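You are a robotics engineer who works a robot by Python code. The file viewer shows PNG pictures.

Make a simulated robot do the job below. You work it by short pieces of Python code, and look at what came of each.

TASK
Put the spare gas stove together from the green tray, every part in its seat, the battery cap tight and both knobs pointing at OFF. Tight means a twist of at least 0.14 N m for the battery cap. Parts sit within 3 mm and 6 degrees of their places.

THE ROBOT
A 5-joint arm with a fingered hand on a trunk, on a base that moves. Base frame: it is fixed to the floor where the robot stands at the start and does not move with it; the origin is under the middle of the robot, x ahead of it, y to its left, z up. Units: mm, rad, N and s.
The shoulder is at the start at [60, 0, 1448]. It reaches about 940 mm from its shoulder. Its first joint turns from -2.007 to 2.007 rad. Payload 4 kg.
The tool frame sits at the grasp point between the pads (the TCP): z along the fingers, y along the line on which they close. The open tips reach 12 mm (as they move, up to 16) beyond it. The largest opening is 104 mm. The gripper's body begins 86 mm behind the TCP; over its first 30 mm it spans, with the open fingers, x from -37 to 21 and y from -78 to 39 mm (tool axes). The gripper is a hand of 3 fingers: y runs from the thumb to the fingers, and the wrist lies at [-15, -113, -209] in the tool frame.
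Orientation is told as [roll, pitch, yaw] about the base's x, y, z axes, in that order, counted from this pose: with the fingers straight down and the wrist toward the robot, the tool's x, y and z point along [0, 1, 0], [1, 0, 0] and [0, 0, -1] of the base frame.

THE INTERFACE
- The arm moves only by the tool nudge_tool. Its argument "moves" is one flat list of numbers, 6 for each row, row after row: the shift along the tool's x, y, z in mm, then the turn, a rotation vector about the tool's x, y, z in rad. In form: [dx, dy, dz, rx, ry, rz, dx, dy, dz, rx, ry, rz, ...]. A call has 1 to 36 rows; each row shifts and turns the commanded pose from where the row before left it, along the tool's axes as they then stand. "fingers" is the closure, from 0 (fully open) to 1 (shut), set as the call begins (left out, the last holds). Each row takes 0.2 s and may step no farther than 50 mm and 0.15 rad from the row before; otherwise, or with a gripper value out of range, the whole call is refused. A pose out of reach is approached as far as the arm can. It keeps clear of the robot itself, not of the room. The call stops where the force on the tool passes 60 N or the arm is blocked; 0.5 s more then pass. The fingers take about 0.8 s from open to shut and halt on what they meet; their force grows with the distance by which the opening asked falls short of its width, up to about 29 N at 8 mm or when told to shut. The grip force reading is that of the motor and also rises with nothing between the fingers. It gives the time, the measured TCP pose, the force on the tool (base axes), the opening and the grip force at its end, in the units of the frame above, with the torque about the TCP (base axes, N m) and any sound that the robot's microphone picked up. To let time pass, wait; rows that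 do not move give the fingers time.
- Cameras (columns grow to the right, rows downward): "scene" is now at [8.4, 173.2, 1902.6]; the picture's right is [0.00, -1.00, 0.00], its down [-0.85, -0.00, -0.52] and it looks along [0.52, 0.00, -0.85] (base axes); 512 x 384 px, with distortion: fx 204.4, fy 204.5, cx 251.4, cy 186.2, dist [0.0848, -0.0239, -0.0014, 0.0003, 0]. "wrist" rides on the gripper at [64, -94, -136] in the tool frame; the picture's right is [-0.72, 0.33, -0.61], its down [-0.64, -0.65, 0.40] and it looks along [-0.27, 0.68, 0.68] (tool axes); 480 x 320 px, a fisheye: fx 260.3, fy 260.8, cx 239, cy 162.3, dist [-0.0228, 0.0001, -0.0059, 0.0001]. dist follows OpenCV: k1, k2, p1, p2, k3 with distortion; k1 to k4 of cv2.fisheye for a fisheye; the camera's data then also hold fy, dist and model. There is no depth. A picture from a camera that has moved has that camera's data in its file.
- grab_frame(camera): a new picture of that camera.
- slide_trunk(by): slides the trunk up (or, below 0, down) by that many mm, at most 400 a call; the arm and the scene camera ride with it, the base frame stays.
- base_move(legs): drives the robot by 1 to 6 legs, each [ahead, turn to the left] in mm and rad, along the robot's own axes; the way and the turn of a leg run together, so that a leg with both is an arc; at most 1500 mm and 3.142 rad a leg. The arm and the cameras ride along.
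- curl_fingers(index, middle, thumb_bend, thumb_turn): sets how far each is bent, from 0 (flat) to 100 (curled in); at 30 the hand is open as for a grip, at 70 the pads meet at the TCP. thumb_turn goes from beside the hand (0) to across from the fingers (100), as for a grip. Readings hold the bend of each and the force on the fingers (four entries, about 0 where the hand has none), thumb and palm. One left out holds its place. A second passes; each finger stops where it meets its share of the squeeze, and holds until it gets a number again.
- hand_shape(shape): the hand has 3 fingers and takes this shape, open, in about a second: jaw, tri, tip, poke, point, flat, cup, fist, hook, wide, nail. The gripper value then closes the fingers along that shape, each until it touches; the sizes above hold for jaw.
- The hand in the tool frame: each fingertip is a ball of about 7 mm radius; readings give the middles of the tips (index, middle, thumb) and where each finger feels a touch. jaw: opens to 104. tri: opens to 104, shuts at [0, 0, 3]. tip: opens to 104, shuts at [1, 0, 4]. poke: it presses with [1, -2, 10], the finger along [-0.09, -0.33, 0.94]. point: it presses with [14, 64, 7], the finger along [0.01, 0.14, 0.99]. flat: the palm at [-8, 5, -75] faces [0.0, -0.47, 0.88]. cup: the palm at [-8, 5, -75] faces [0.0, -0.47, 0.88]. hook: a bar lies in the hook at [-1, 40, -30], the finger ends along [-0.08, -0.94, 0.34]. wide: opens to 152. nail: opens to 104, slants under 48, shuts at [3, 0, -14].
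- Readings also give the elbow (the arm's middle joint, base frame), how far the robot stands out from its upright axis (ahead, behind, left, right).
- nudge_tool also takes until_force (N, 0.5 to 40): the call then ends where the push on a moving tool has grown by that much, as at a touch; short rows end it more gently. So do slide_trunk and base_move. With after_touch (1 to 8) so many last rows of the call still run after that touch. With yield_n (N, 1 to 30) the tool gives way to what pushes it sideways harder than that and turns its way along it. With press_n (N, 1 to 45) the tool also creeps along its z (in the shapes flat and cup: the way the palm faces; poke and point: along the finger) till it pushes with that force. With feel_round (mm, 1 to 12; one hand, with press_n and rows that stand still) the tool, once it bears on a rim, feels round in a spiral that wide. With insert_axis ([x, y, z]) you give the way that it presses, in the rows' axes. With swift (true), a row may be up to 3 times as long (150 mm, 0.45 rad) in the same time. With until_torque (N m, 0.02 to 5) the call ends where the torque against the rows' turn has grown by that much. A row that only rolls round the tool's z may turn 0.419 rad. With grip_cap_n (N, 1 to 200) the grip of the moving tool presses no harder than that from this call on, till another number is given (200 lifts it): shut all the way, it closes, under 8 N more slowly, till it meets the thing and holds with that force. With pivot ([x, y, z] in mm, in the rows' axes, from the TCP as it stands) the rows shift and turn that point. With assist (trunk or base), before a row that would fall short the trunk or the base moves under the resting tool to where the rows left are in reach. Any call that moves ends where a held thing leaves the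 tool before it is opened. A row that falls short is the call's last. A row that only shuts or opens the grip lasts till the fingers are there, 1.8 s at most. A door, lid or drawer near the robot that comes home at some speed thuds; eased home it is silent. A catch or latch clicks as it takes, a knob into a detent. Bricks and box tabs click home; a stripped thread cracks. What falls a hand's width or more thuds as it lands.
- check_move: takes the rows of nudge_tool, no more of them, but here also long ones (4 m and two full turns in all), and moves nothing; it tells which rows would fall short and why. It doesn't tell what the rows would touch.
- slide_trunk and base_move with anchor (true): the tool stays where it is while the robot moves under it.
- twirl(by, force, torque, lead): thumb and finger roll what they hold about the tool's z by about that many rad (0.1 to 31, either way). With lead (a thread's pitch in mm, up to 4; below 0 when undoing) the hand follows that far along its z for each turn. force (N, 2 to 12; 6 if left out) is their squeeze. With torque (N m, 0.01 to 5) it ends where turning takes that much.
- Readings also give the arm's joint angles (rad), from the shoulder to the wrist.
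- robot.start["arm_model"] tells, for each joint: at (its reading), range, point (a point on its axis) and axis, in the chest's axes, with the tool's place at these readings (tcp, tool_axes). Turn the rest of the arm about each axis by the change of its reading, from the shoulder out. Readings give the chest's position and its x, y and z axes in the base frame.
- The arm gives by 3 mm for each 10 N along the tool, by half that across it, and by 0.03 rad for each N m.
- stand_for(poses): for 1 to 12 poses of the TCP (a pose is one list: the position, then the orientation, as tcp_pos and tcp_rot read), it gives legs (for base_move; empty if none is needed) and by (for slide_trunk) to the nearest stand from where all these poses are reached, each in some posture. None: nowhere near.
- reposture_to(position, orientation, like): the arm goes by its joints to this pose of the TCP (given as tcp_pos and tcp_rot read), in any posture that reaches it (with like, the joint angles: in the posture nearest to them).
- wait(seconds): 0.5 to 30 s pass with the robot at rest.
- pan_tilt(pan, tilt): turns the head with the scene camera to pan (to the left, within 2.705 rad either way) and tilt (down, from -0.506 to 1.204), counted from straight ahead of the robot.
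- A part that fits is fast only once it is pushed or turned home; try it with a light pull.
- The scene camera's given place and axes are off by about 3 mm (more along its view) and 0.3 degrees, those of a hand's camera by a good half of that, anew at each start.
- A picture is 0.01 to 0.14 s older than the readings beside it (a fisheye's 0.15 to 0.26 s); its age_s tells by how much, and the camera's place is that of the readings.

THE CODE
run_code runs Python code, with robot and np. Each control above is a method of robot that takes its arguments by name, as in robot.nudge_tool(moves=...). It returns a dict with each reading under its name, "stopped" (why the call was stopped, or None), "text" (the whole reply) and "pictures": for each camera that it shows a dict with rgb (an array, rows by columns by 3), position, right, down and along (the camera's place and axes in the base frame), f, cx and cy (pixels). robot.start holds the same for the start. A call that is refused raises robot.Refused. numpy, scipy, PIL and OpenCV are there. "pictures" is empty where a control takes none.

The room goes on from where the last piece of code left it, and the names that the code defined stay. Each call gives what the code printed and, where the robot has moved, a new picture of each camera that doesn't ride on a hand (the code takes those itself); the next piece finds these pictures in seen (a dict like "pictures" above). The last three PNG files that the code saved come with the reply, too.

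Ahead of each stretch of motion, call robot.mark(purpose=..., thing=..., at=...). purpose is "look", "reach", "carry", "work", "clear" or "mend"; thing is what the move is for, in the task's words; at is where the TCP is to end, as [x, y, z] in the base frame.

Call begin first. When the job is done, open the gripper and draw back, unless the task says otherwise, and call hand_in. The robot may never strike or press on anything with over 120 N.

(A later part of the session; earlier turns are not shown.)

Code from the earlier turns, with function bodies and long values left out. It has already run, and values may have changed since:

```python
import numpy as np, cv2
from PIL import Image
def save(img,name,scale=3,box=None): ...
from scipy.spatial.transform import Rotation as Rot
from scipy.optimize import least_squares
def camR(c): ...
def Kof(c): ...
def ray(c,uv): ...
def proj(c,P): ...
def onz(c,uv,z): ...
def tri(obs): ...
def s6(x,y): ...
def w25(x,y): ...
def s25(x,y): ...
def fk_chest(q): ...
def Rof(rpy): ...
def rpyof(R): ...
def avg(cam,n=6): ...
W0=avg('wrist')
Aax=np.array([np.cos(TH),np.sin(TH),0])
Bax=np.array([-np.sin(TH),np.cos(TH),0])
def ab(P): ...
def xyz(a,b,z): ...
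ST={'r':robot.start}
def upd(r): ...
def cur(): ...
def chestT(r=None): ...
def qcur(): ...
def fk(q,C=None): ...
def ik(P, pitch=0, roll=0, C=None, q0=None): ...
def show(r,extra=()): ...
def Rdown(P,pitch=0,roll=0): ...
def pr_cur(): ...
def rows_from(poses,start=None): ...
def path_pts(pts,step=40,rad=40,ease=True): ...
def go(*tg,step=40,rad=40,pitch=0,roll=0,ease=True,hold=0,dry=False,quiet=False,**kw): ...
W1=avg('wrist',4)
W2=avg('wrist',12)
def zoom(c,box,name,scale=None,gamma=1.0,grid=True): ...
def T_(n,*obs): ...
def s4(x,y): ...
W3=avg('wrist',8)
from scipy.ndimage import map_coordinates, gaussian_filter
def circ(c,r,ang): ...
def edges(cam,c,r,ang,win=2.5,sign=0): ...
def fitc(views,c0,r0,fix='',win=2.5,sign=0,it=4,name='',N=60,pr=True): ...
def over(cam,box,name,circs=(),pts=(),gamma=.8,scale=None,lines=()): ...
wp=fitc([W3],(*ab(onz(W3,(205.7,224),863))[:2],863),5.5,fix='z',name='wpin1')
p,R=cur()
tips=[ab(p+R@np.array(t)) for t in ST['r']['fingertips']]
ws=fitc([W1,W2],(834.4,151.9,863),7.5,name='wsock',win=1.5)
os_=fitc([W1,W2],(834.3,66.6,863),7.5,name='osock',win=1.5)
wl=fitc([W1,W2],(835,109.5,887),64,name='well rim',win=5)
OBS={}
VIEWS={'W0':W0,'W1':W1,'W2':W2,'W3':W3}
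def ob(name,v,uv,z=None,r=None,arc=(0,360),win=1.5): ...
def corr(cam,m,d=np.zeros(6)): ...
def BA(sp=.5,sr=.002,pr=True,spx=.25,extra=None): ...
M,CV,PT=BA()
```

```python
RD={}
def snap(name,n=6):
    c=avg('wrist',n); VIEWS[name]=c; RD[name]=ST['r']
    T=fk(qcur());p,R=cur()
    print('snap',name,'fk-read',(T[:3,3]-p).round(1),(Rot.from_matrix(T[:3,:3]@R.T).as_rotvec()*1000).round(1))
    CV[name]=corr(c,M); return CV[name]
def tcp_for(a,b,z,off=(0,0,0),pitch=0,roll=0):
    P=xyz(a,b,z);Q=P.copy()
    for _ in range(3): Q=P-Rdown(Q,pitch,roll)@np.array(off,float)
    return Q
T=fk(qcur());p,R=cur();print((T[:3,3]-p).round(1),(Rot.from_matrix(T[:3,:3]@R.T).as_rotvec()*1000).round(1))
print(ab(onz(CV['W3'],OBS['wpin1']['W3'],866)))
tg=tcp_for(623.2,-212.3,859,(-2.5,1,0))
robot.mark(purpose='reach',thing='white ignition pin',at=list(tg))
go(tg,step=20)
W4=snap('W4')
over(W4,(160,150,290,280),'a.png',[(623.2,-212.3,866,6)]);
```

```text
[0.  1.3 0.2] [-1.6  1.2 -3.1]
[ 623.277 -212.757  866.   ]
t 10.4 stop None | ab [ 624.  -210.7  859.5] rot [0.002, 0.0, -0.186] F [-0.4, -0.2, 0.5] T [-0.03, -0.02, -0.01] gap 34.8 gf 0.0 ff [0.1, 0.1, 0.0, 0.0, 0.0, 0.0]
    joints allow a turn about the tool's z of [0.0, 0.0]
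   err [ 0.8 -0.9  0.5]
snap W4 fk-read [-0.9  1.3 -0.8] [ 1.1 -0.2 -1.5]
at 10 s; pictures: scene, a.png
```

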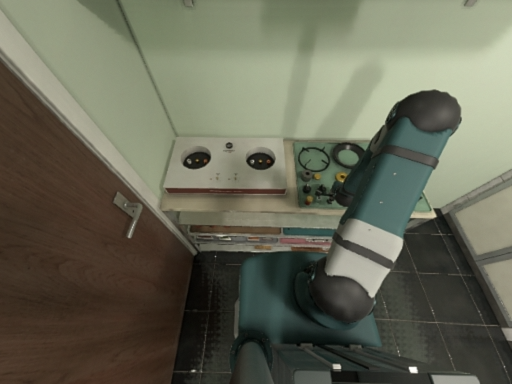

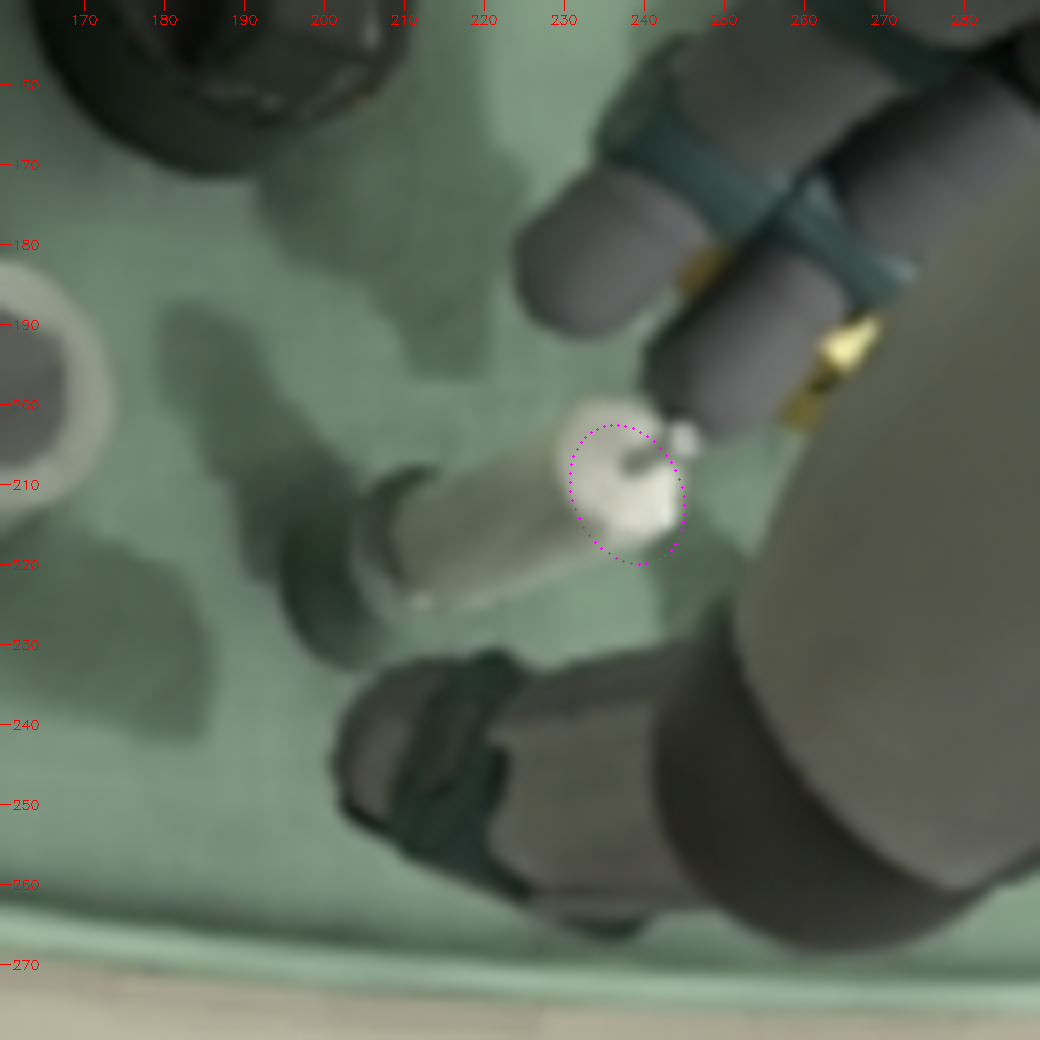

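```python
def cam_in_tool(v):
    r=RD[v];p=np.array(r['tcp_pos']);R=Rof(r['tcp_rot']);c=VIEWS[v]
    return R.T@(c['position']-p),R.T@camR(c)
CP,CR=cam_in_tool('W4');print(CP,CR.T)
def toolcam(v):
    c=dict(VIEWS[v]);c['position']=CP;c['right'],c['down'],c['along']=CR.T;return corr(c,M)
def intool(v,uv,z): return onz(toolcam(v),uv,z)
for z in(-5,-6.5,-8): print(intool('W4',(237,208.3),z))
for z in(24,26): print('low',intool('W4',(212.5,217),z))
zoom(W4,(20,20,260,280),'a.png',gamma=.8);
```

```text
[  64.533  -93.802 -135.671] [[-0.721  0.325 -0.612]
 [-0.639 -0.654  0.405]
 [-0.269  0.683  0.679]]
[-0.912  2.498 -5.   ]
[-0.159  1.382 -6.5  ]
[ 0.594  0.266 -8.   ]
low [ 0.582  3.103 24.   ]
low [-0.221  4.329 26.   ]
at 10 s; pictures: a.png
```

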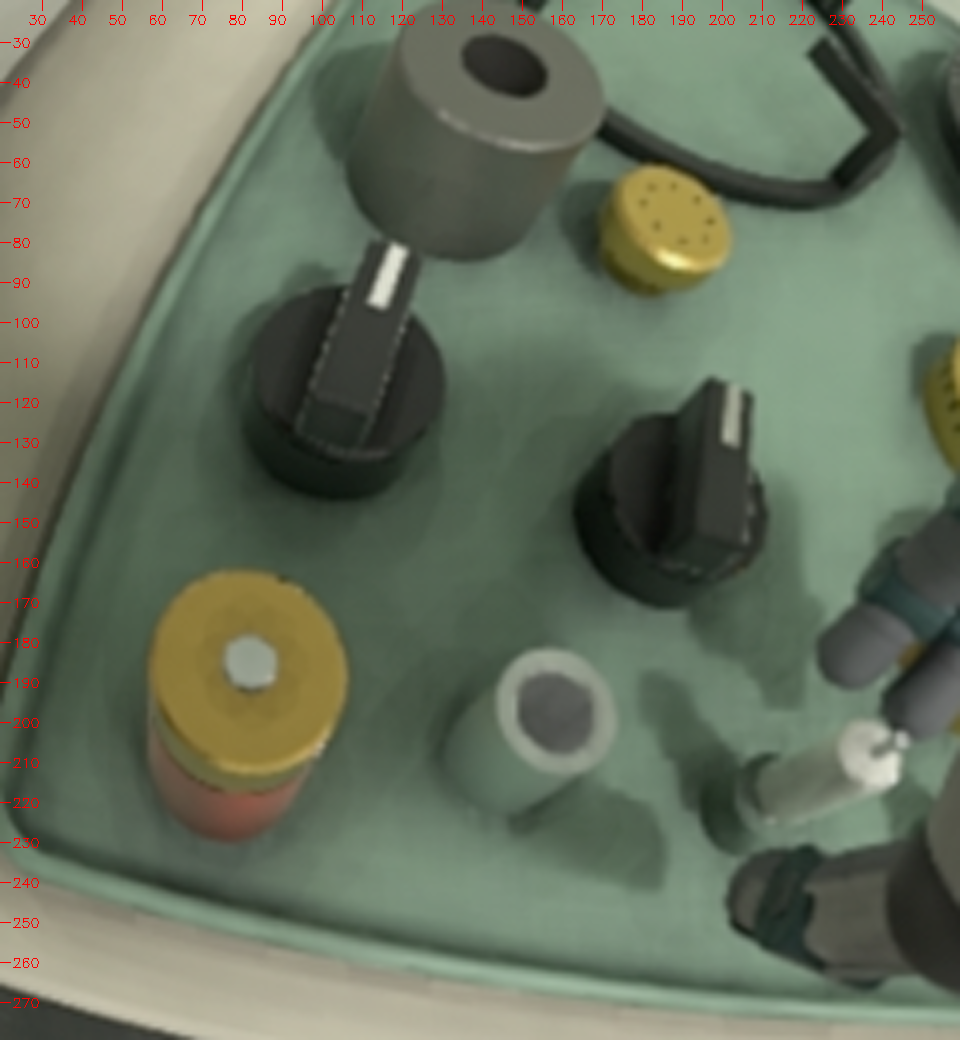

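```python
ob('wpin1','W4',(237,208.3));ob('nub','W4',(82,185));ob('tube','W4',(158.2,197.2));ob('grey1','W4',(145.7,36));ob('k1mark','W4',(116.4,88.5));ob('k2mark','W4',(202.4,123.3));ob('ycap1','W4',(187.8,72.8))
M,CV,PT=BA(sp=.8,sr=.002)
def nud(moves,**kw):
    r=upd(robot.nudge_tool(moves=[float(x) for x in moves],**kw));show(r);return r
r=nud([1.2,0.5,0,0,0,0]+[0]*6,fingers=1,grip_cap_n=12)
print(r['fingertips'],r['bend'])
W5=snap('W5')
zoom(W5,(160,150,290,280),'a.png',gamma=.8);
```

```text
cost 11.7 mount [-0.01  0.2  -0.21] [-1.3  0.3  1.2]
  W0 [-0.2  -0.43  0.03] [-1.8  1.1 -0.6]
  W1 [0.02 0.06 0.01] [-0.3 -0.1  0.2]
  W2 [ 0.15 -0.09 -0.23] [ 0.3  0.1 -0.1]
  W3 [ 0.87  1.03 -0.45] [ 2.  -0.9  0.4]
  W4 [-0.82 -0.43  0.67] [-0.3 -0.3 -0.7]
   nub [ 613.7 -113.5  874.3] res 0.04
   tube [ 625.7 -161.3  854.4] res 0.27
   wpin1 [ 624.5 -211.6  867.4] res 0.56
   wsock [834.  151.2 863.1] res 0.06
   jet [835.3 108.9 864.3] res 0.0
   osock [833.7  66.  863.3] res 0.06
   opin1 [ 623.  -318.2  864.9] res 0.09
   opin2 [ 622.7 -372.8  863.4] res 0.07
   cap [ 678.9 -408.1  847.3] res 0.02
   ycap2 [ 617.3 -425.4  842.9] res 0.01
   grey1 [ 757.  -124.6  861.8] res 0.16
   k1mark [ 694.8 -118.2  855.5] res 0.17
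   k2mark [ 693.3 -190.   855.1] res 0.2
   ycap1 [ 755.1 -177.1  844.6] res 0.3
   prong [ 851.  -153.8  854.1] res 0.1
   elbow [ 822.8 -127.1  853.5] res 0.1
t 11.2 stop None | ab [ 624.8 -210.8  860.2] rot [0.002, 0.0, -0.186] F [-0.1, -0.6, 0.4] T [0.0, -0.01, 0.01] gap 16.6 gf 0.1 ff [0.1, 0.0, 0.0, 0.1, 0.0, 0.0]
    joints allow a turn about the tool's z of [0.0, 0.0]
[[6.1, 14.7, 4.0], [-10.4, 15.2, 2.6], [0.0, -16.7, 2.9]] [64.0, 64.0, 63.0, 100.0]
snap W5 fk-read [ 0.3  1.9 -1.1] [ 0.7 -2.1  0.6]
at 11 s; pictures: scene, a.png
```

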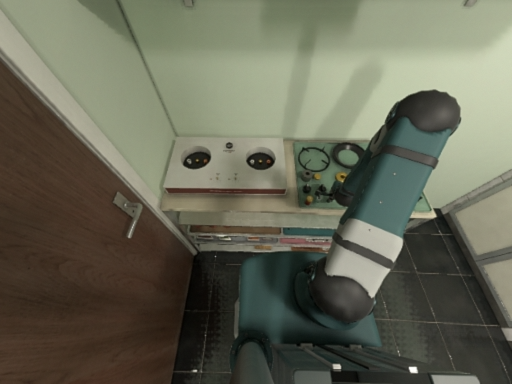

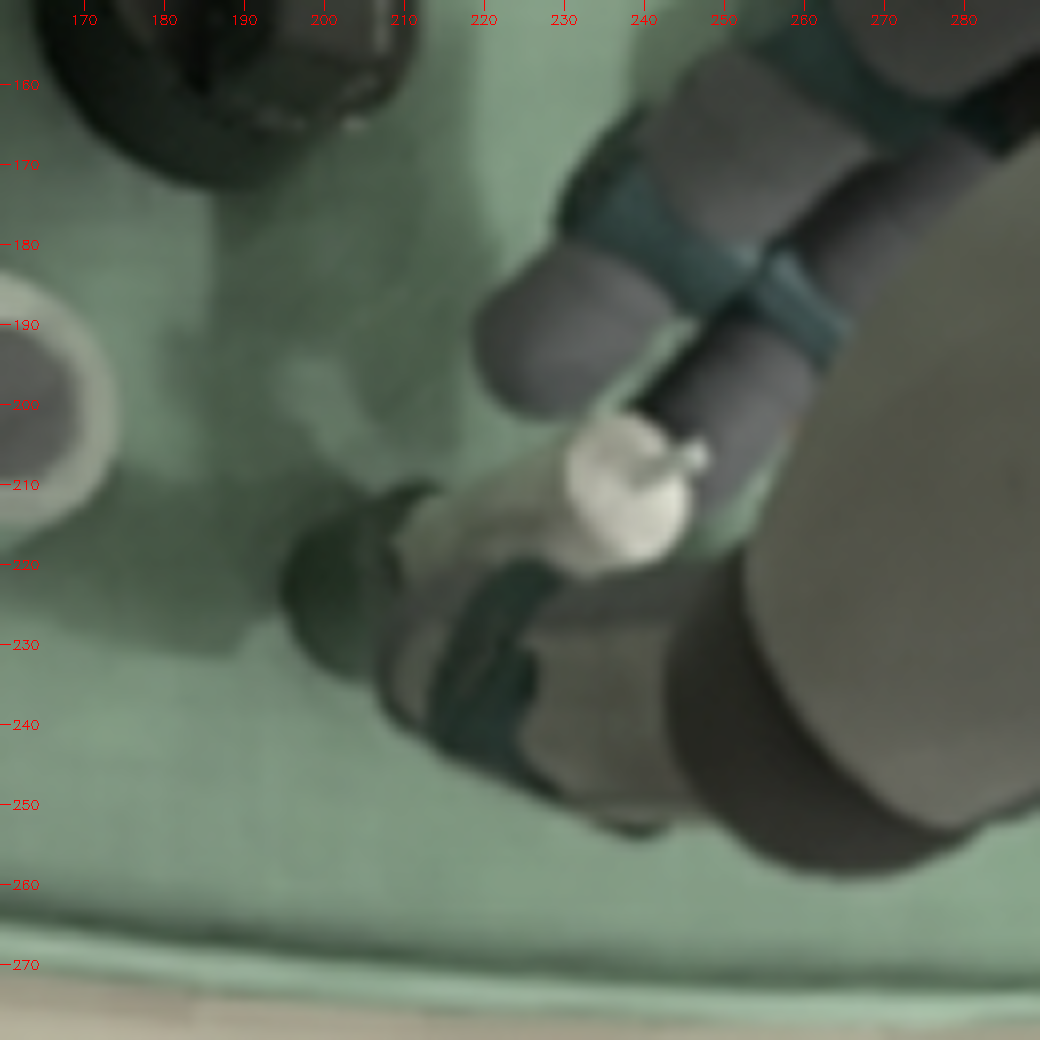

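```python
r=nud([0]*6,fingers=1)
print(r['fingertips'],r['bend']);print(r['text'])
W5=snap('W5')
zoom(W5,(160,150,290,280),'a.png',gamma=.8);
```

```text
t 12.1 stop None | ab [ 624.7 -210.8  860.3] rot [0.002, 0.0, -0.186] F [0.3, -0.1, 0.6] T [0.01, 0.02, -0.02] gap 2.9 gf 8.1 ff [5.4, 2.0, 0.1, 0.0, 7.1, 0.0]
    mean force [0.3, 0.36, 0.35]
    touch [[2.8, 5.3, 3.5], [-6.7, 3.4, 2.6], [-3.1, -6.3, 3.2]]
    joints allow a turn about the tool's z of [0.0, 0.0]
[[5.2, 8.2, 3.3], [-10.6, 8.4, 3.5], [-1.4, -10.6, 2.9]] [68.0, 70.0, 68.0, 100.0]
time: 12.1
tcp_pos: [658.8, -26.0, 860.3]
tcp_rot: [0.002, 0.0, -0.186]
contact_force: [0.3, -0.1, 0.6]
mean force: [0.3, 0.36, 0.35]
wrist_torque: [0.01, 0.02, -0.02]
finger_gap: 2.9
grasp_force: 8.1
shape: jaw
bend: [68.0, 70.0, 68.0, 100.0]
finger forces: [5.4, 2.0, 0.1, 0.0, 7.1, 0.0]
fingertips: [[5.2, 8.2, 3.3], [-10.6, 8.4, 3.5], [-1.4, -10.6, 2.9]]
touch: [[2.8, 5.3, 3.5], [-6.7, 3.4, 2.6], [-3.1, -6.3, 3.2]]
joint angles: [0.469, 0.876, 0.0, 2.239, 0.0, -0.62, 0.005]
elbow: [499.6, -14.1, 1423.3]
joints allow a turn about the tool's z of: [0.0, 0.0]
trunk travel left (down, up): [-746.0, 244.0]
robot x, y, heading: [160.9, 21.9, 0.29]
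stands out: [506.0, 286.0, 326.0, 326.0]
chest position: [160.8, 24.3, 1232.9]
chest axes: [[0.959, 0.2836, 0.0], [-0.2836, 0.959, -0.0001], [0.0, 0.0, 1.0]]
head pan, tilt: [0.003, 1.021]
snap W5 fk-read [ 0.1  1.9 -1.3] [ 0.8 -1.2  0.6]
at 12 s; pictures: scene, a.png
```

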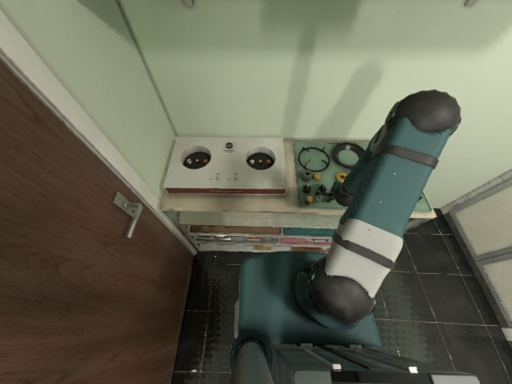

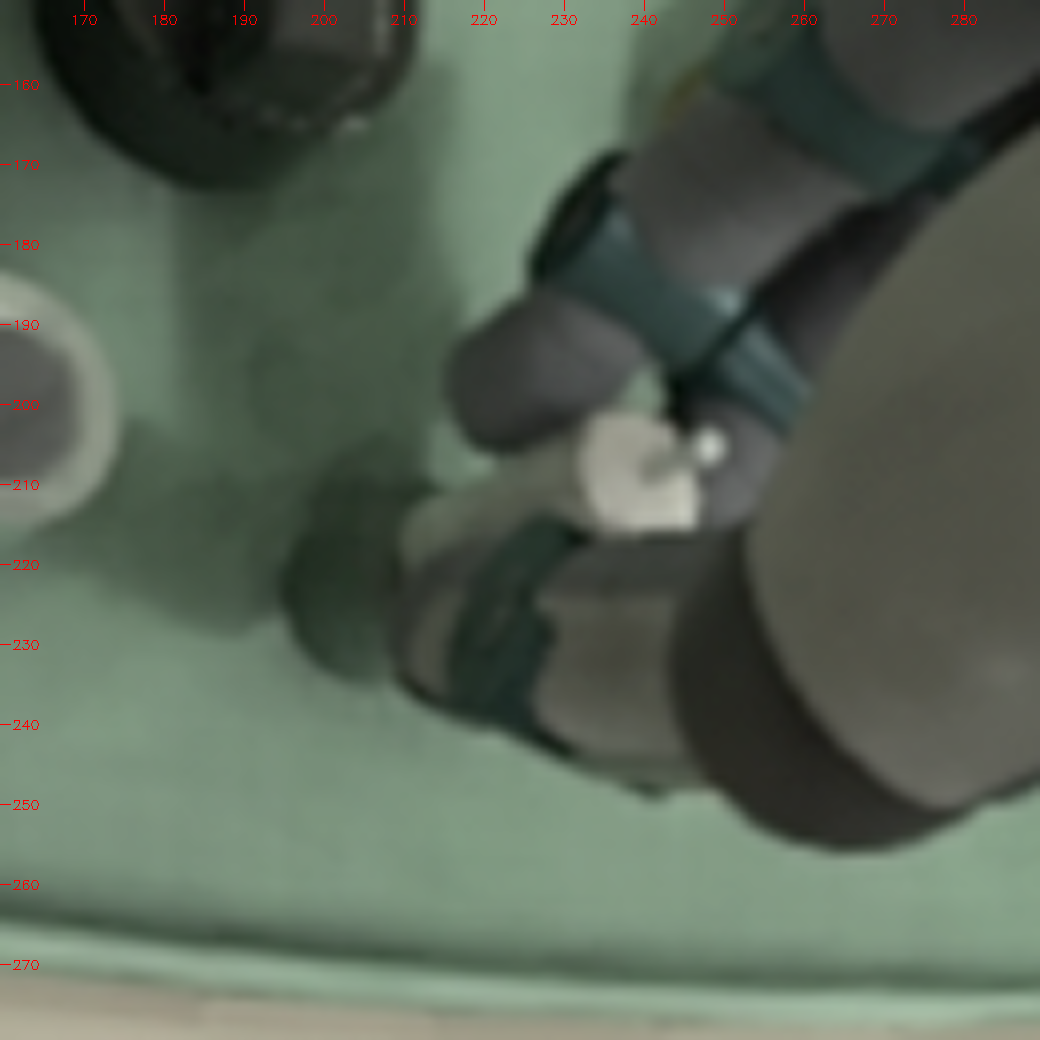

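```python
p,R=cur()
tg=tcp_for(834,151.2,940,(-2,0,0))
robot.mark(purpose='carry',thing='white ignition pin',at=list(tcp_for(834,151.2,887,(-2,0,0))))
go(p+[0,0,22],step=8,ease=False,quiet=True);show(ST['r'])
p,R=cur()
go(p+[0,0,60],xyz(700,-60,975),tg+[0,0,30],tg,step=45)
W6=snap('W6',8)
save(W6['rgb'],'b.png',3)
over(W6,(140,160,270,290),'a.png',[(834,151.2,863.2,8.7),(833.7,66,863.2,8.7)]);
```

```text
t 13.2 stop None | ab [ 625.1 -211.   882.1] rot [0.002, -0.001, -0.186] F [-0.5, -0.9, 0.0] T [0.02, -0.01, 0.04] gap 1.7 gf 11.4 ff [7.9, 4.2, 0.1, 0.0, 10.2, 0.0]
    touch [[2.9, 4.2, 4.6], [-7.0, 4.0, 3.7], [-1.6, -5.3, 3.3]]
    joints allow a turn about the tool's z of [0.0, 0.0]
t 16.5 stop None | ab [835.7 154.9 936.5] rot [0.001, 0.008, 0.541] F [0.3, -0.3, -0.4] T [-0.01, -0.01, 0.0] gap 1.8 gf 11.6 ff [8.4, 4.1, 0.1, 0.0, 11.1, 0.1]
    touch [[3.1, 4.2, 4.3], [-7.5, 5.5, 2.9], [-0.8, -4.4, 3.3]]
    joints allow a turn about the tool's z of [0.0, 0.0]
   err [ 1.6  2.3 -3.5]
snap W6 fk-read [-1.   1.  -1.1] [0.1 0.1 2. ]
at 16 s; pictures: scene, b.png, a.png
```

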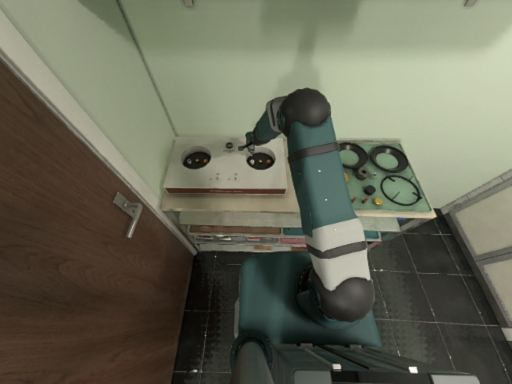

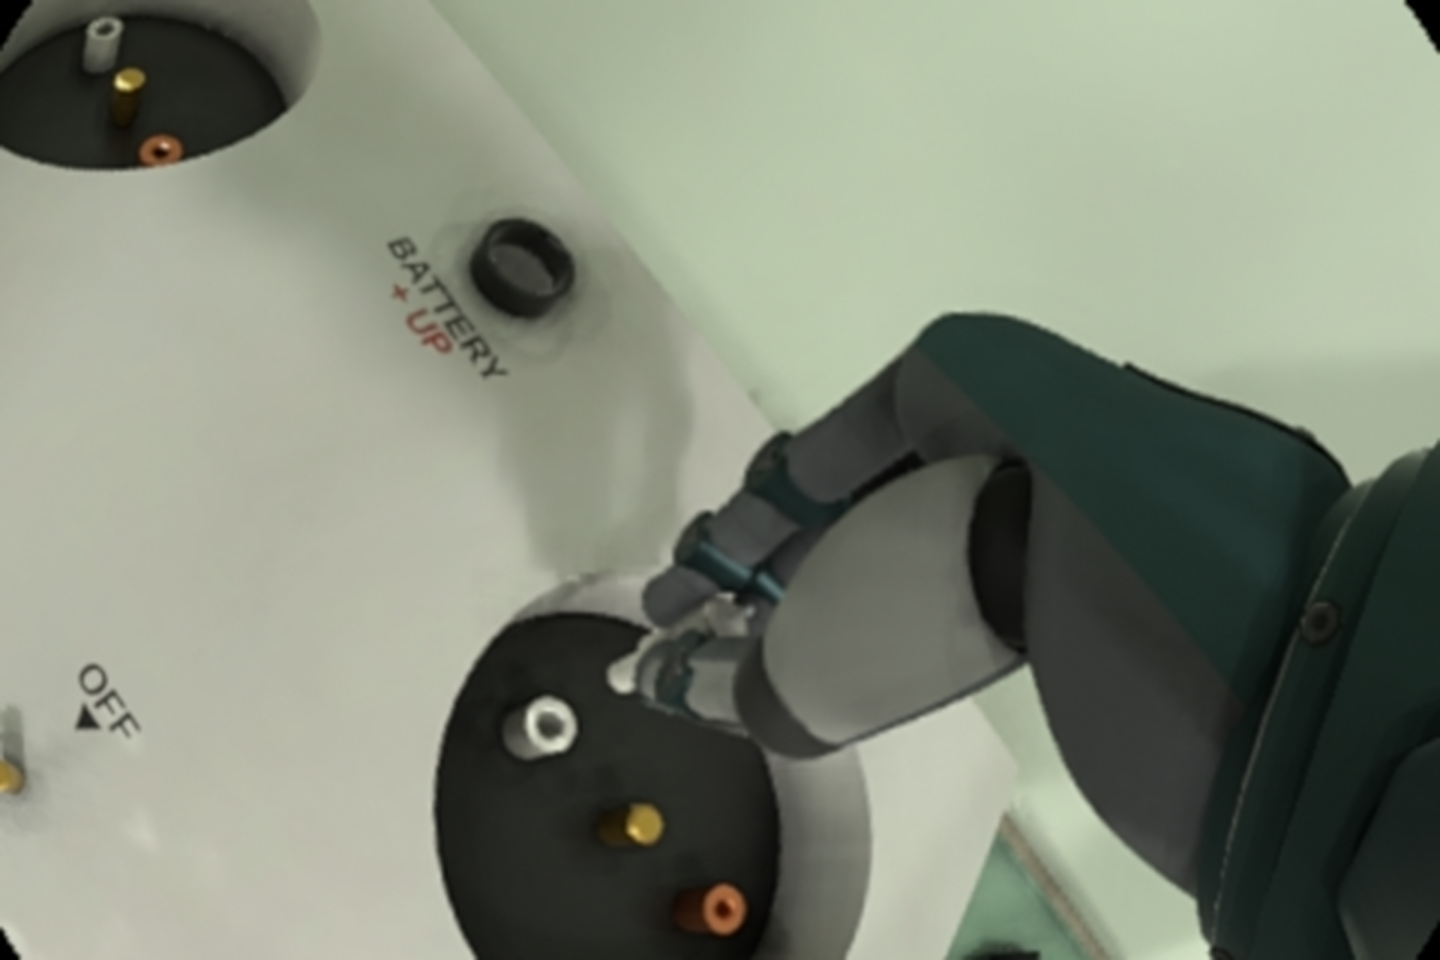

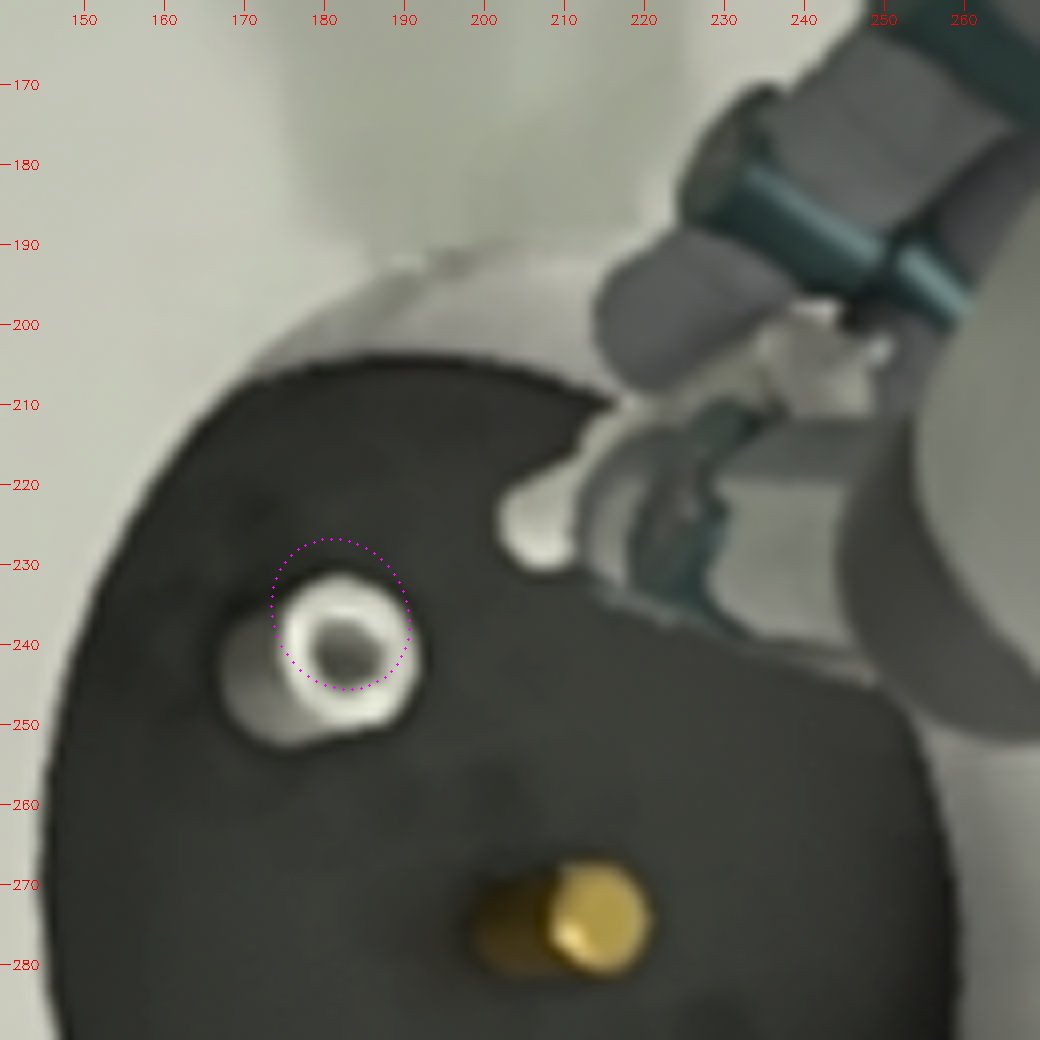

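```python
S3=avg('scene')
for z in(-5,-7,-9): print('top',intool('W6',(243,204.3),z))
for z in(30,33,36): print('end',intool('W6',(208,224.6),z))
for z in(-16,-18): print('ball',intool('W6',(248.6,203),z),intool('W5',(248,205.2),z),intool('W4',(244.8,204.2),z))
ob('wsock','W6',(183.3,241));ob('jet','W6',(214.6,274.2));ob('osock','W6',(241,302.8),863,8.7)
M,CV,PT=BA(sp=.8,sr=.002)
zoom(W6,(195,185,265,245),'a.png',gamma=.7)
zoom(S3,(320,130,440,225),'c.png',gamma=.8);
```

```text
top [-3.896  9.239 -5.   ]
top [-2.85   7.658 -7.   ]
top [-1.804  6.078 -9.   ]
end [-1.18  -0.352 30.   ]
end [-2.369  1.344 33.   ]
end [-3.557  3.041 36.   ]
ball [ -1.544   4.282 -16.   ] [ -1.737   2.555 -16.   ] [  0.692   1.53  -16.   ]
ball [ -0.441   2.639 -18.   ] [ -0.631   0.941 -18.   ] [  1.757  -0.067 -18.   ]
osock W6 [ 0.1 -0.1] r 8.6
cost 13.4 mount [0.68 0.23 0.37] [-2.   1.1  1.5]
  W0 [-0.22 -0.37 -0.  ] [-1.7  1.2 -0.4]
  W1 [ 0.49 -0.26 -0.2 ] [ 0.  -0.5 -1.2]
  W2 [-0.07 -0.06 -0.11] [-0.3  0.5  0. ]
  W3 [ 0.77  0.93 -0.42] [ 2.  -0.9  0.4]
  W4 [-0.91 -0.55  0.71] [-0.4 -0.3 -0.7]
  W5 [ 0. -0.  0.] [ 0. -0. -0.]
  W6 [-0.08  0.4   0.06] [ 0.2 -0.   0.6]
   nub [ 613.8 -114.6  874.4] res 0.04
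   tube [ 625.7 -162.4  854.5] res 0.26
   wpin1 [ 624.5 -212.6  867.5] res 0.57
   wsock [831.1 147.9 866.1] res 0.11
   jet [830.7 105.8 868.4] res 0.13
   osock [830.4  63.8 866.2] res 0.09
   opin1 [ 622.8 -319.   865.7] res 0.12
   opin2 [ 622.5 -373.8  863.9] res 0.05
   cap [ 678.7 -409.4  847.7] res 0.02
   ycap2 [ 617.  -426.4  843.4] res 0.01
   grey1 [ 757.1 -125.8  861.8] res 0.16
   k1mark [ 694.8 -119.4  855.5] res 0.17
   k2mark [ 693.3 -191.2  855.2] res 0.21
   ycap1 [ 755.2 -178.4  844.7] res 0.29
   prong [ 851.2 -155.1  854.1] res 0.1
   elbow [ 823.  -128.4  853.5] res 0.1
at 16 s; pictures: a.png, c.png
```

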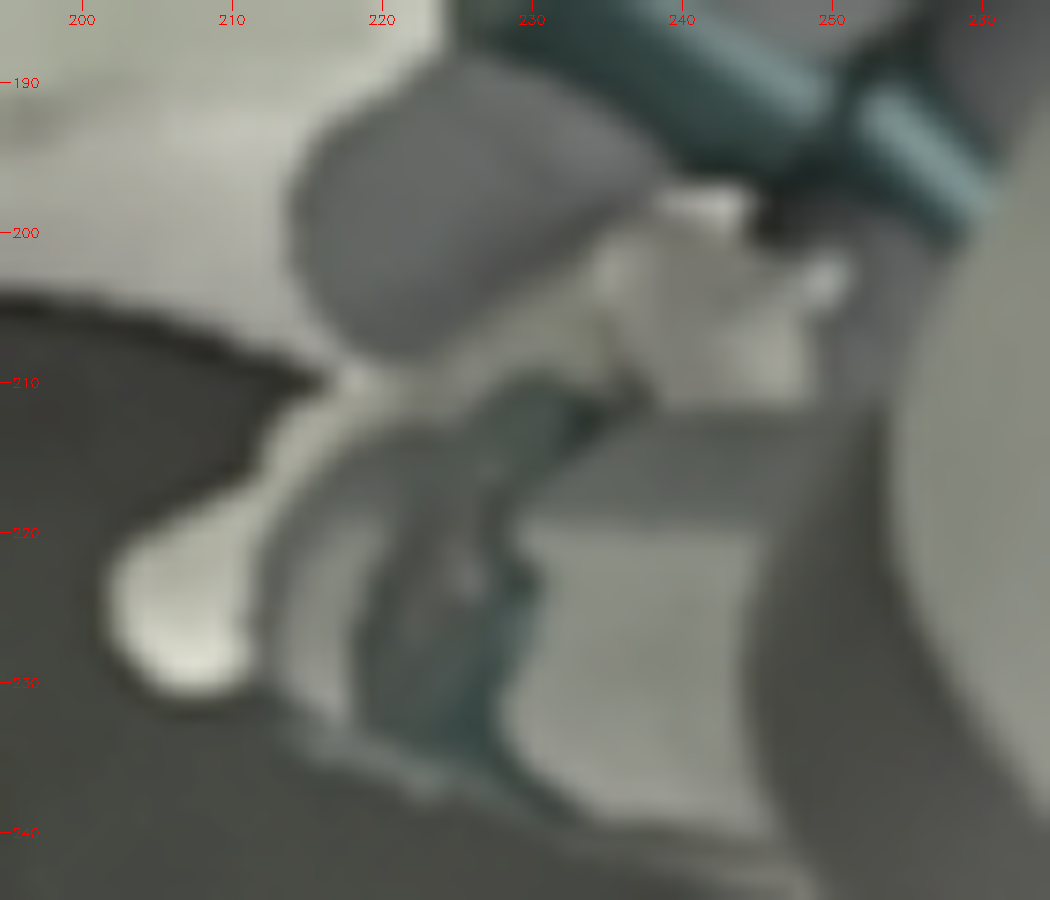

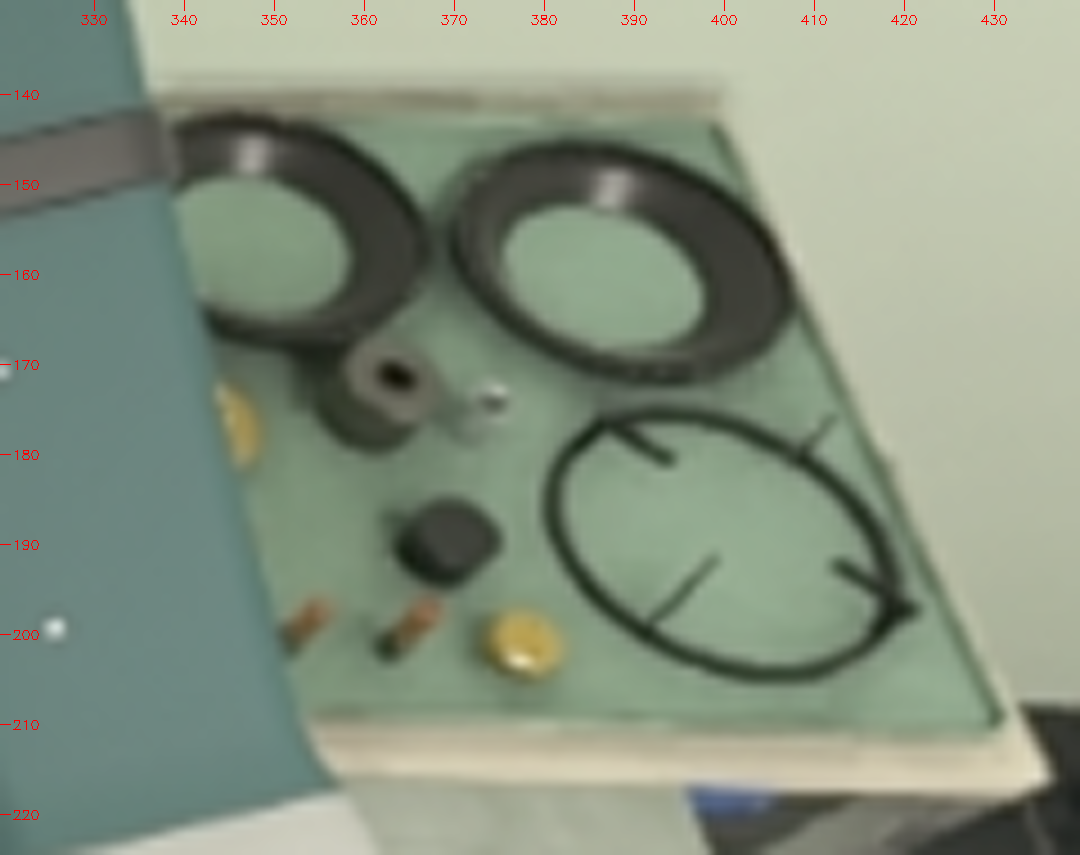

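```python
def rel_target(v,uv,zw):
    # world point of a pixel, from this very picture (only the mount error taken out)
    return onz(corr(VIEWS[v],M),uv,zw)
end=intool('W6',(208,224.6),35.5);print('end',end,'top',intool('W6',(241.6,207.5),-8))
sk=ab(rel_target('W6',OBS['wsock']['W6'],866));print(sk)
tg=tcp_for(sk[0],sk[1],871,end)
go(tg,step=15)
W7=snap('W7',8)
zoom(W7,(170,190,260,260),'a.png',gamma=.8);
```

```text
end [-4.247  3.356 35.5  ] top [-3.157  4.609 -8.   ]
[831.067 147.326 866.   ]
t 17.7 stop None | ab [826.6 148.6 907.7] rot [-0.003, -0.004, 0.543] F [-0.1, 0.1, -0.3] T [0.02, -0.03, 0.01] gap 1.8 gf 12.2 ff [8.3, 4.3, 0.0, 0.1, 11.1, 0.0]
    touch [[3.5, 3.6, 4.0], [-6.1, 4.3, 2.5], [-1.3, -5.2, 3.5]]
    joints allow a turn about the tool's z of [0.0, 0.0]
   err [ 0.4 -1.9  1.2]
snap W7 fk-read [-0.8  2.2 -1.5] [ 0.9  1.9 -0.9]
at 18 s; pictures: scene, a.png
```

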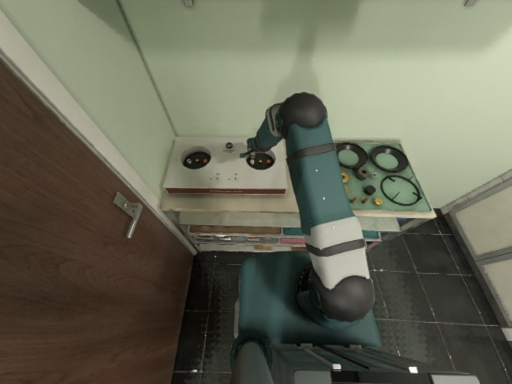

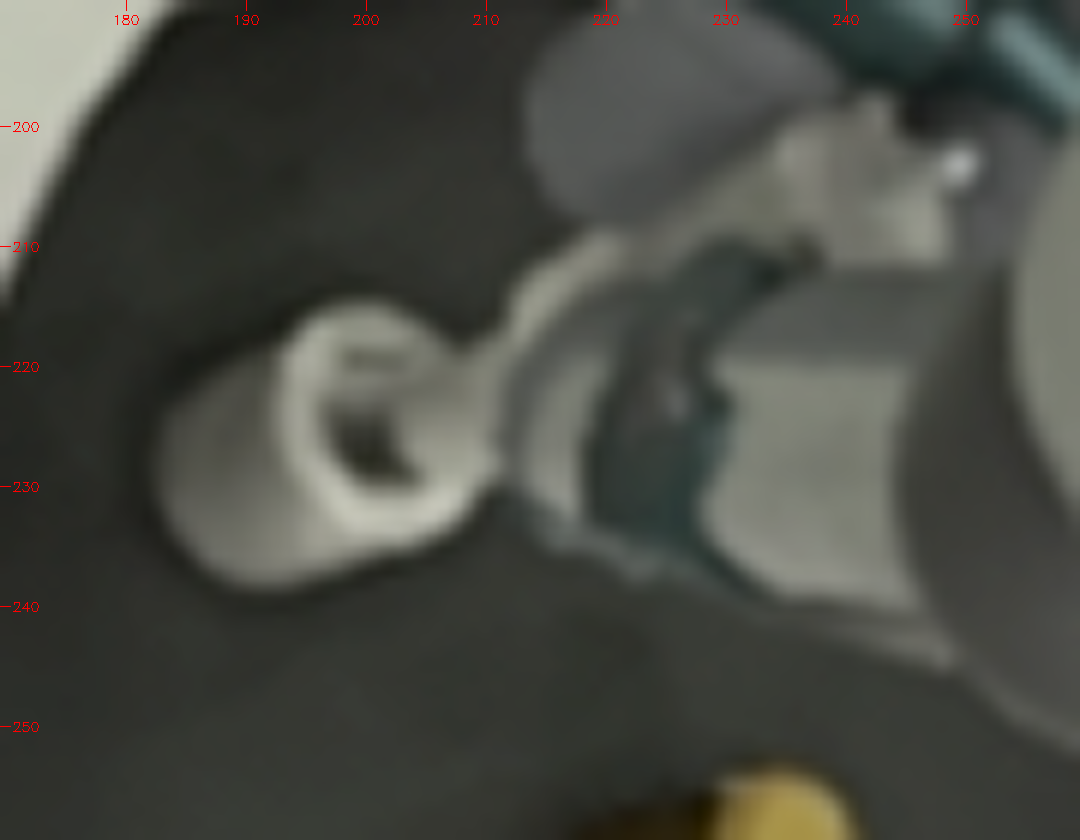

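```python
ob('wsock','W7',(202,224.8));ob('jet','W7',(235.2,260.8),868,6.3)
M,CV,PT=BA(sp=.8,sr=.002,pr=False);print(M,PT['wsock'],PT['jet'])
end=intool('W6',(208,224.6),35.5)
s_=intool('W7',(202,224.8),907.7-PT['wsock'][2]);print(end,s_,s_-end)
d=s_-end
robot.mark(purpose='carry',thing='white ignition pin',at=list(cur()[0]+[0,0,-18]))
r=nud([d[0],d[1],1,0,0,0]+[0,0,3,0,0,0]*7,until_force=4)
W8=snap('W8',6)
zoom(W8,(170,190,260,260),'a.png',gamma=.8);
```

```text
jet W7 [-0.2  0.4] r 6.2
[ 0.923  0.259  0.572 -0.003  0.001  0.001] [830.753 147.328 865.918] [830.395 105.343 868.03 ]
[-4.603  3.467 35.5  ] [-2.503  3.481 41.782] [2.1   0.013 6.282]
t 19.2 stop stopped in row 5: the force on the tool changed by as much as was asked; the commanded pose now lies on the row's line, as far along as the tool got | ab [825.1 152.2 902.1] rot [0.0, -0.003, 0.544] F [-0.5, -0.3, 0.9] T [0.01, -0.02, -0.03] gap 1.8 gf 12.1 ff [8.8, 4.8, 0.0, 0.0, 11.9, 0.1]
    touch [[2.3, 3.9, 3.8], [-6.3, 5.5, 3.3], [-1.8, -5.0, 2.7]]
    joints allow a turn about the tool's z of [0.0, 0.0]
    stopped in row 5 the force on the tool changed by as much as was asked; the commanded pose now lies on the row's line, as far along as the tool got
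snap W8 fk-read [ 0.   1.2 -1.6] [ 0.   2.2 -1.1]
at 19 s; pictures: scene, a.png
```

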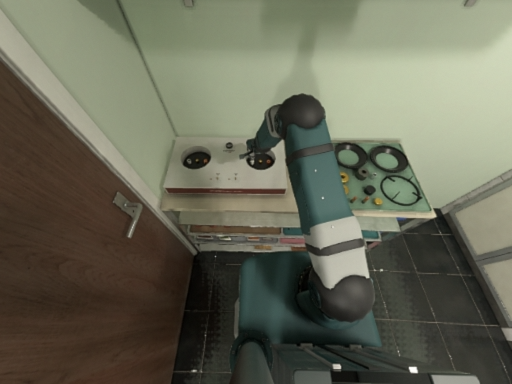

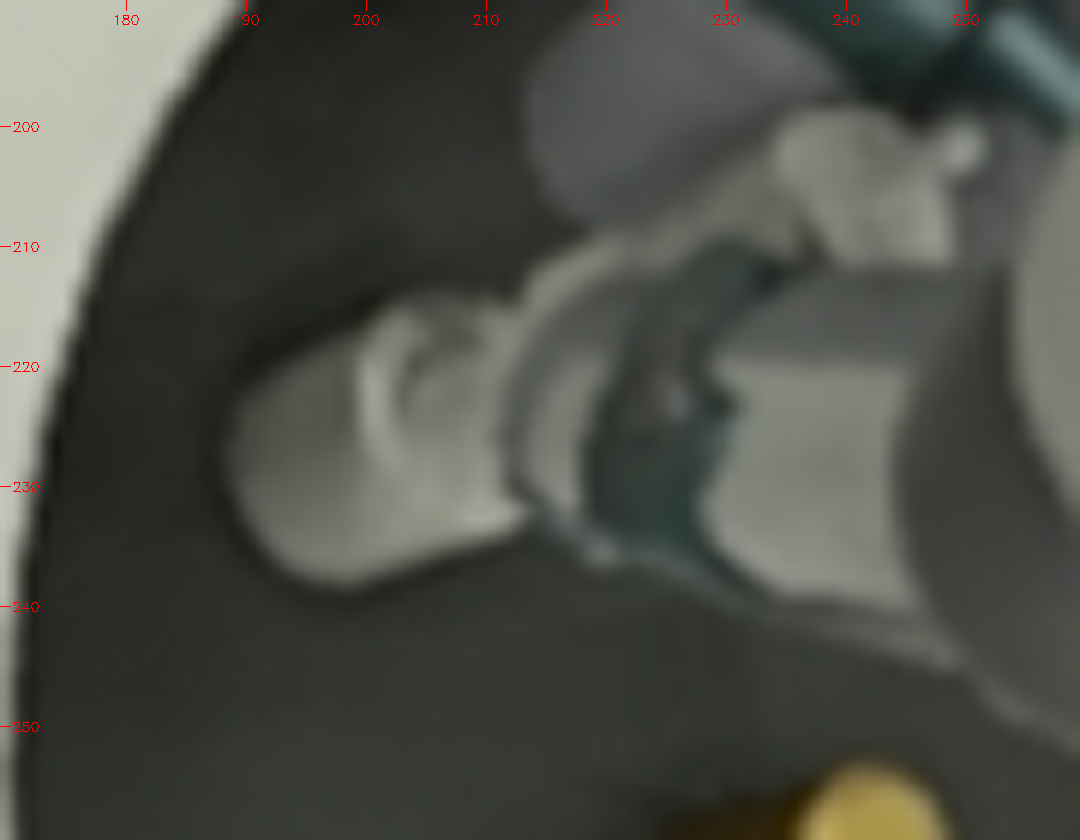

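```python
W8b=avg('wrist',20)
def zc(c,box,name,scale=None):
    d=dict(c);x0,y0,x1,y1=box;a=c['rgb'].astype(float);lo,hi=np.percentile(a[y0:y1,x0:x1],[1,99.5])
    d['rgb']=np.clip((a-lo)/(hi-lo)*255,0,255).astype(np.uint8);d.pop('_f',None);return zoom(d,box,name,scale)
zc(W8b,(192,206,226,240),'a.png',28);zc(VIEWS['W7'],(186,206,220,240),'b.png',28);zc(VIEWS['W6'],(192,206,226,240),'c.png',28)
j=fitc([CV['W8']],PT['jet'],6.2,fix='zr',win=2,name='jet');print(PT['jet'],proj(CV['W8'],xyz(*(PT['wsock']+j[:3]-PT['jet']))))
```

```text
jet [830.52 105.05 868.03   6.2 ] n 60 mad 0.14
[830.395 105.343 868.03 ] [208.863 224.257]
at 19 s; pictures: a.png, b.png, c.png
```

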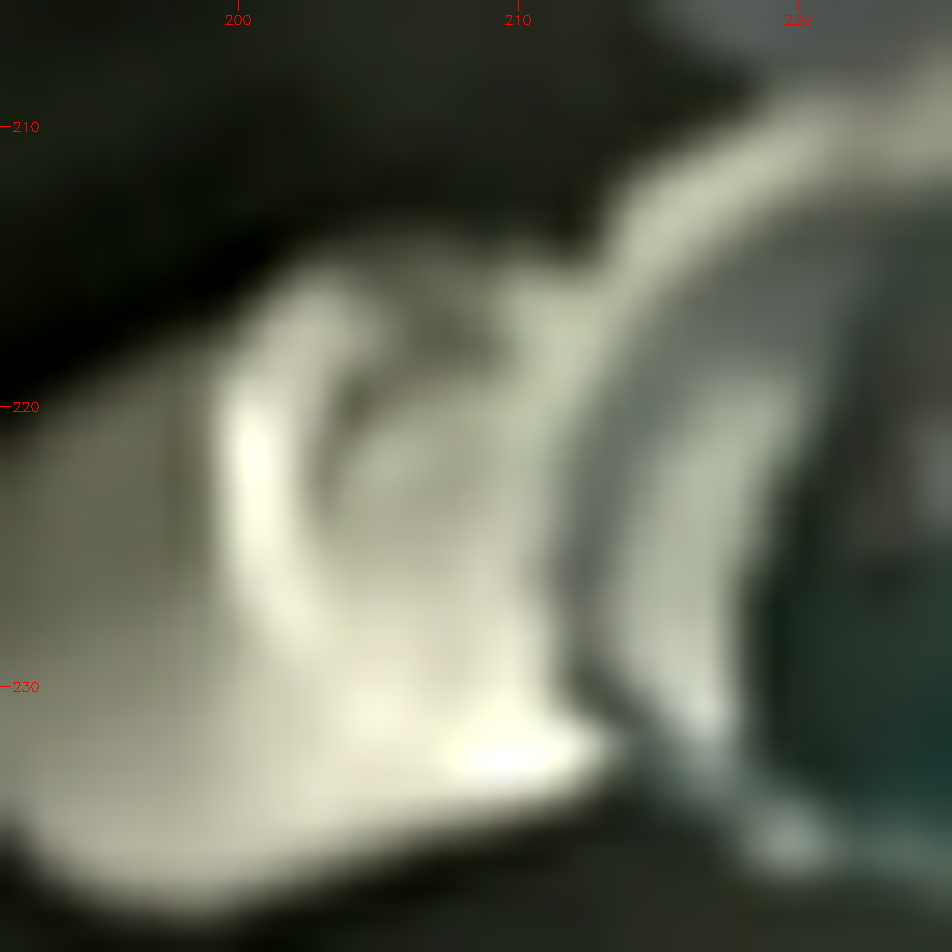

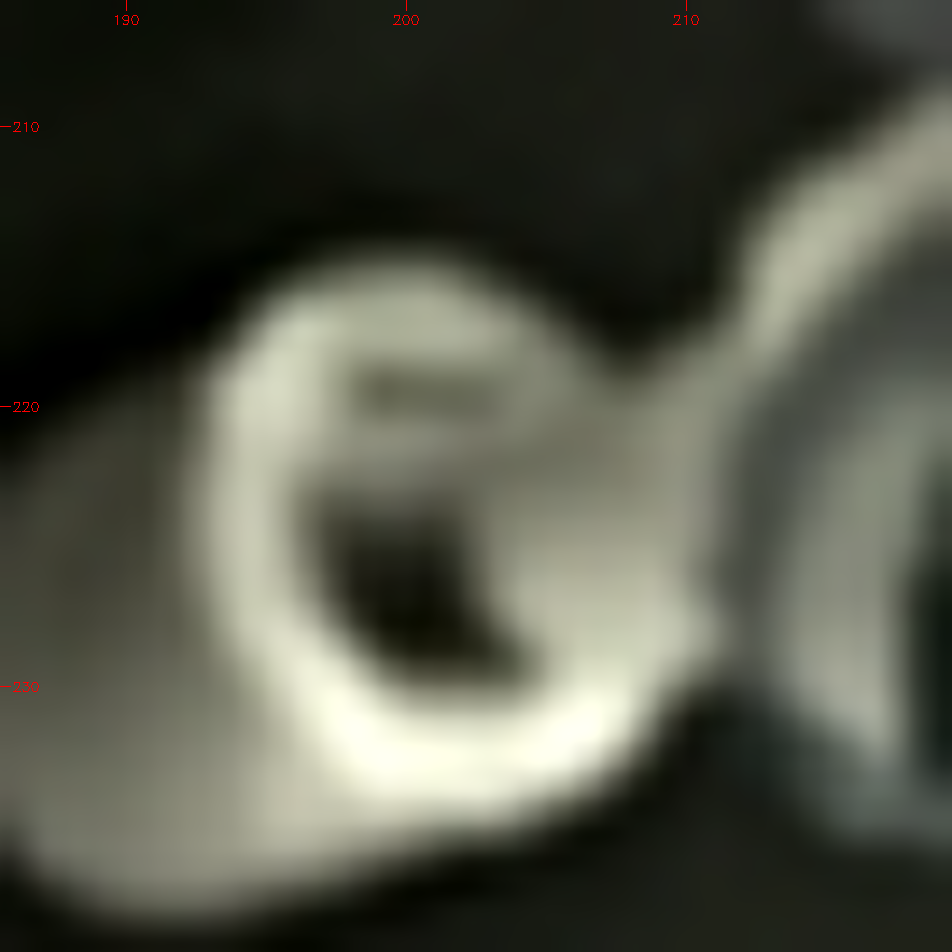

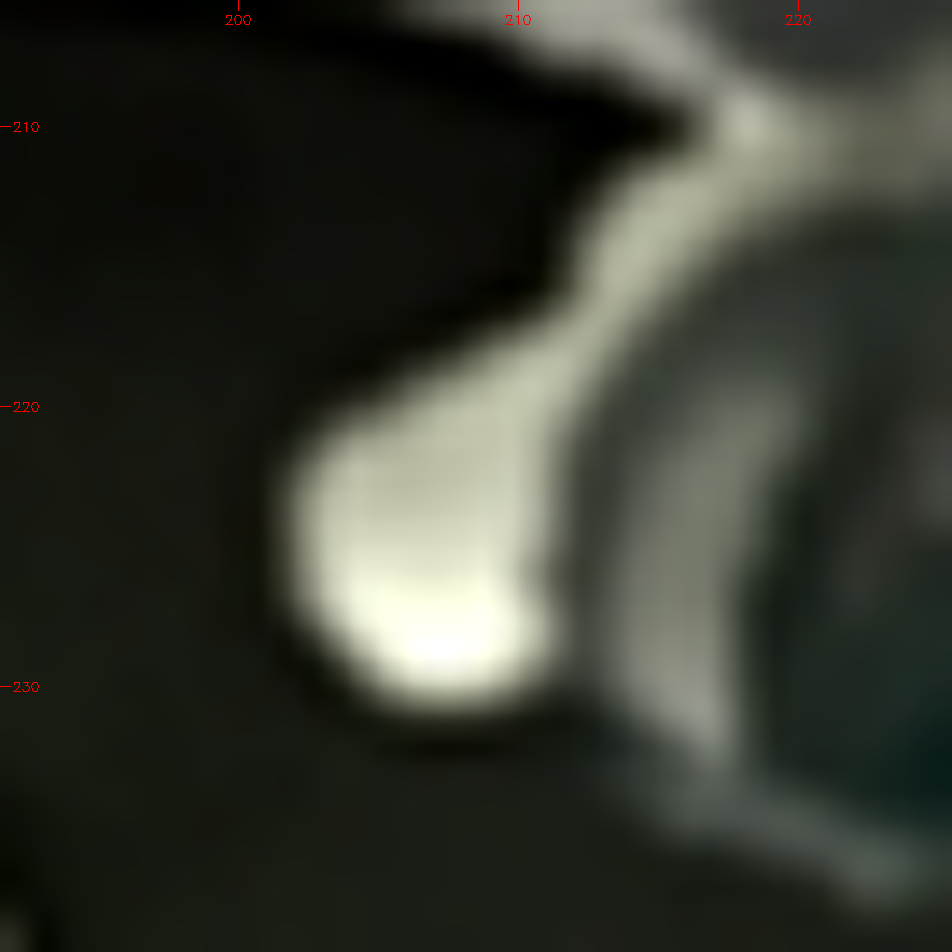

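```python
e1=intool('W8',(206.9,225.6),36);h1=intool('W8',(208.9,224.3),36);print(e1,h1,h1-e1)
d=h1-e1
r=nud([d[0],d[1],-0.7,0,0,0]+[0,0,1.5,0,0,0]*2+[0,0,3,0,0,0]*5,until_force=4,grip_cap_n=18)
W9=snap('W9',10)
zc(W9,(180,190,260,250),'a.png');
```

```text
[-4.339  2.406 36.   ] [-5.379  4.471 36.   ] [-1.04   2.065  0.   ]
t 21.8 stop stopped in row 8: the force on the tool changed by as much as was asked; the commanded pose now lies on the row's line, as far along as the tool got | ab [829.  151.1 885.3] rot [0.001, -0.003, 0.542] F [-1.4, -1.0, 0.0] T [0.01, -0.01, 0.0] gap 0.7 gf 18.0 ff [14.7, 9.1, 0.1, 0.1, 16.7, 0.1]
    touch [[3.1, 4.0, 4.1], [-7.7, 4.0, 4.4], [-1.2, -5.1, 2.7]]
    joints allow a turn about the tool's z of [0.0, 0.0]
    heard snap
    stopped in row 8 the force on the tool changed by as much as was asked; the commanded pose now lies on the row's line, as far along as the tool got
snap W9 fk-read [-2.3  0.9 -1.5] [-0.3  0.8 -1.2]
at 22 s; pictures: scene, a.png
```

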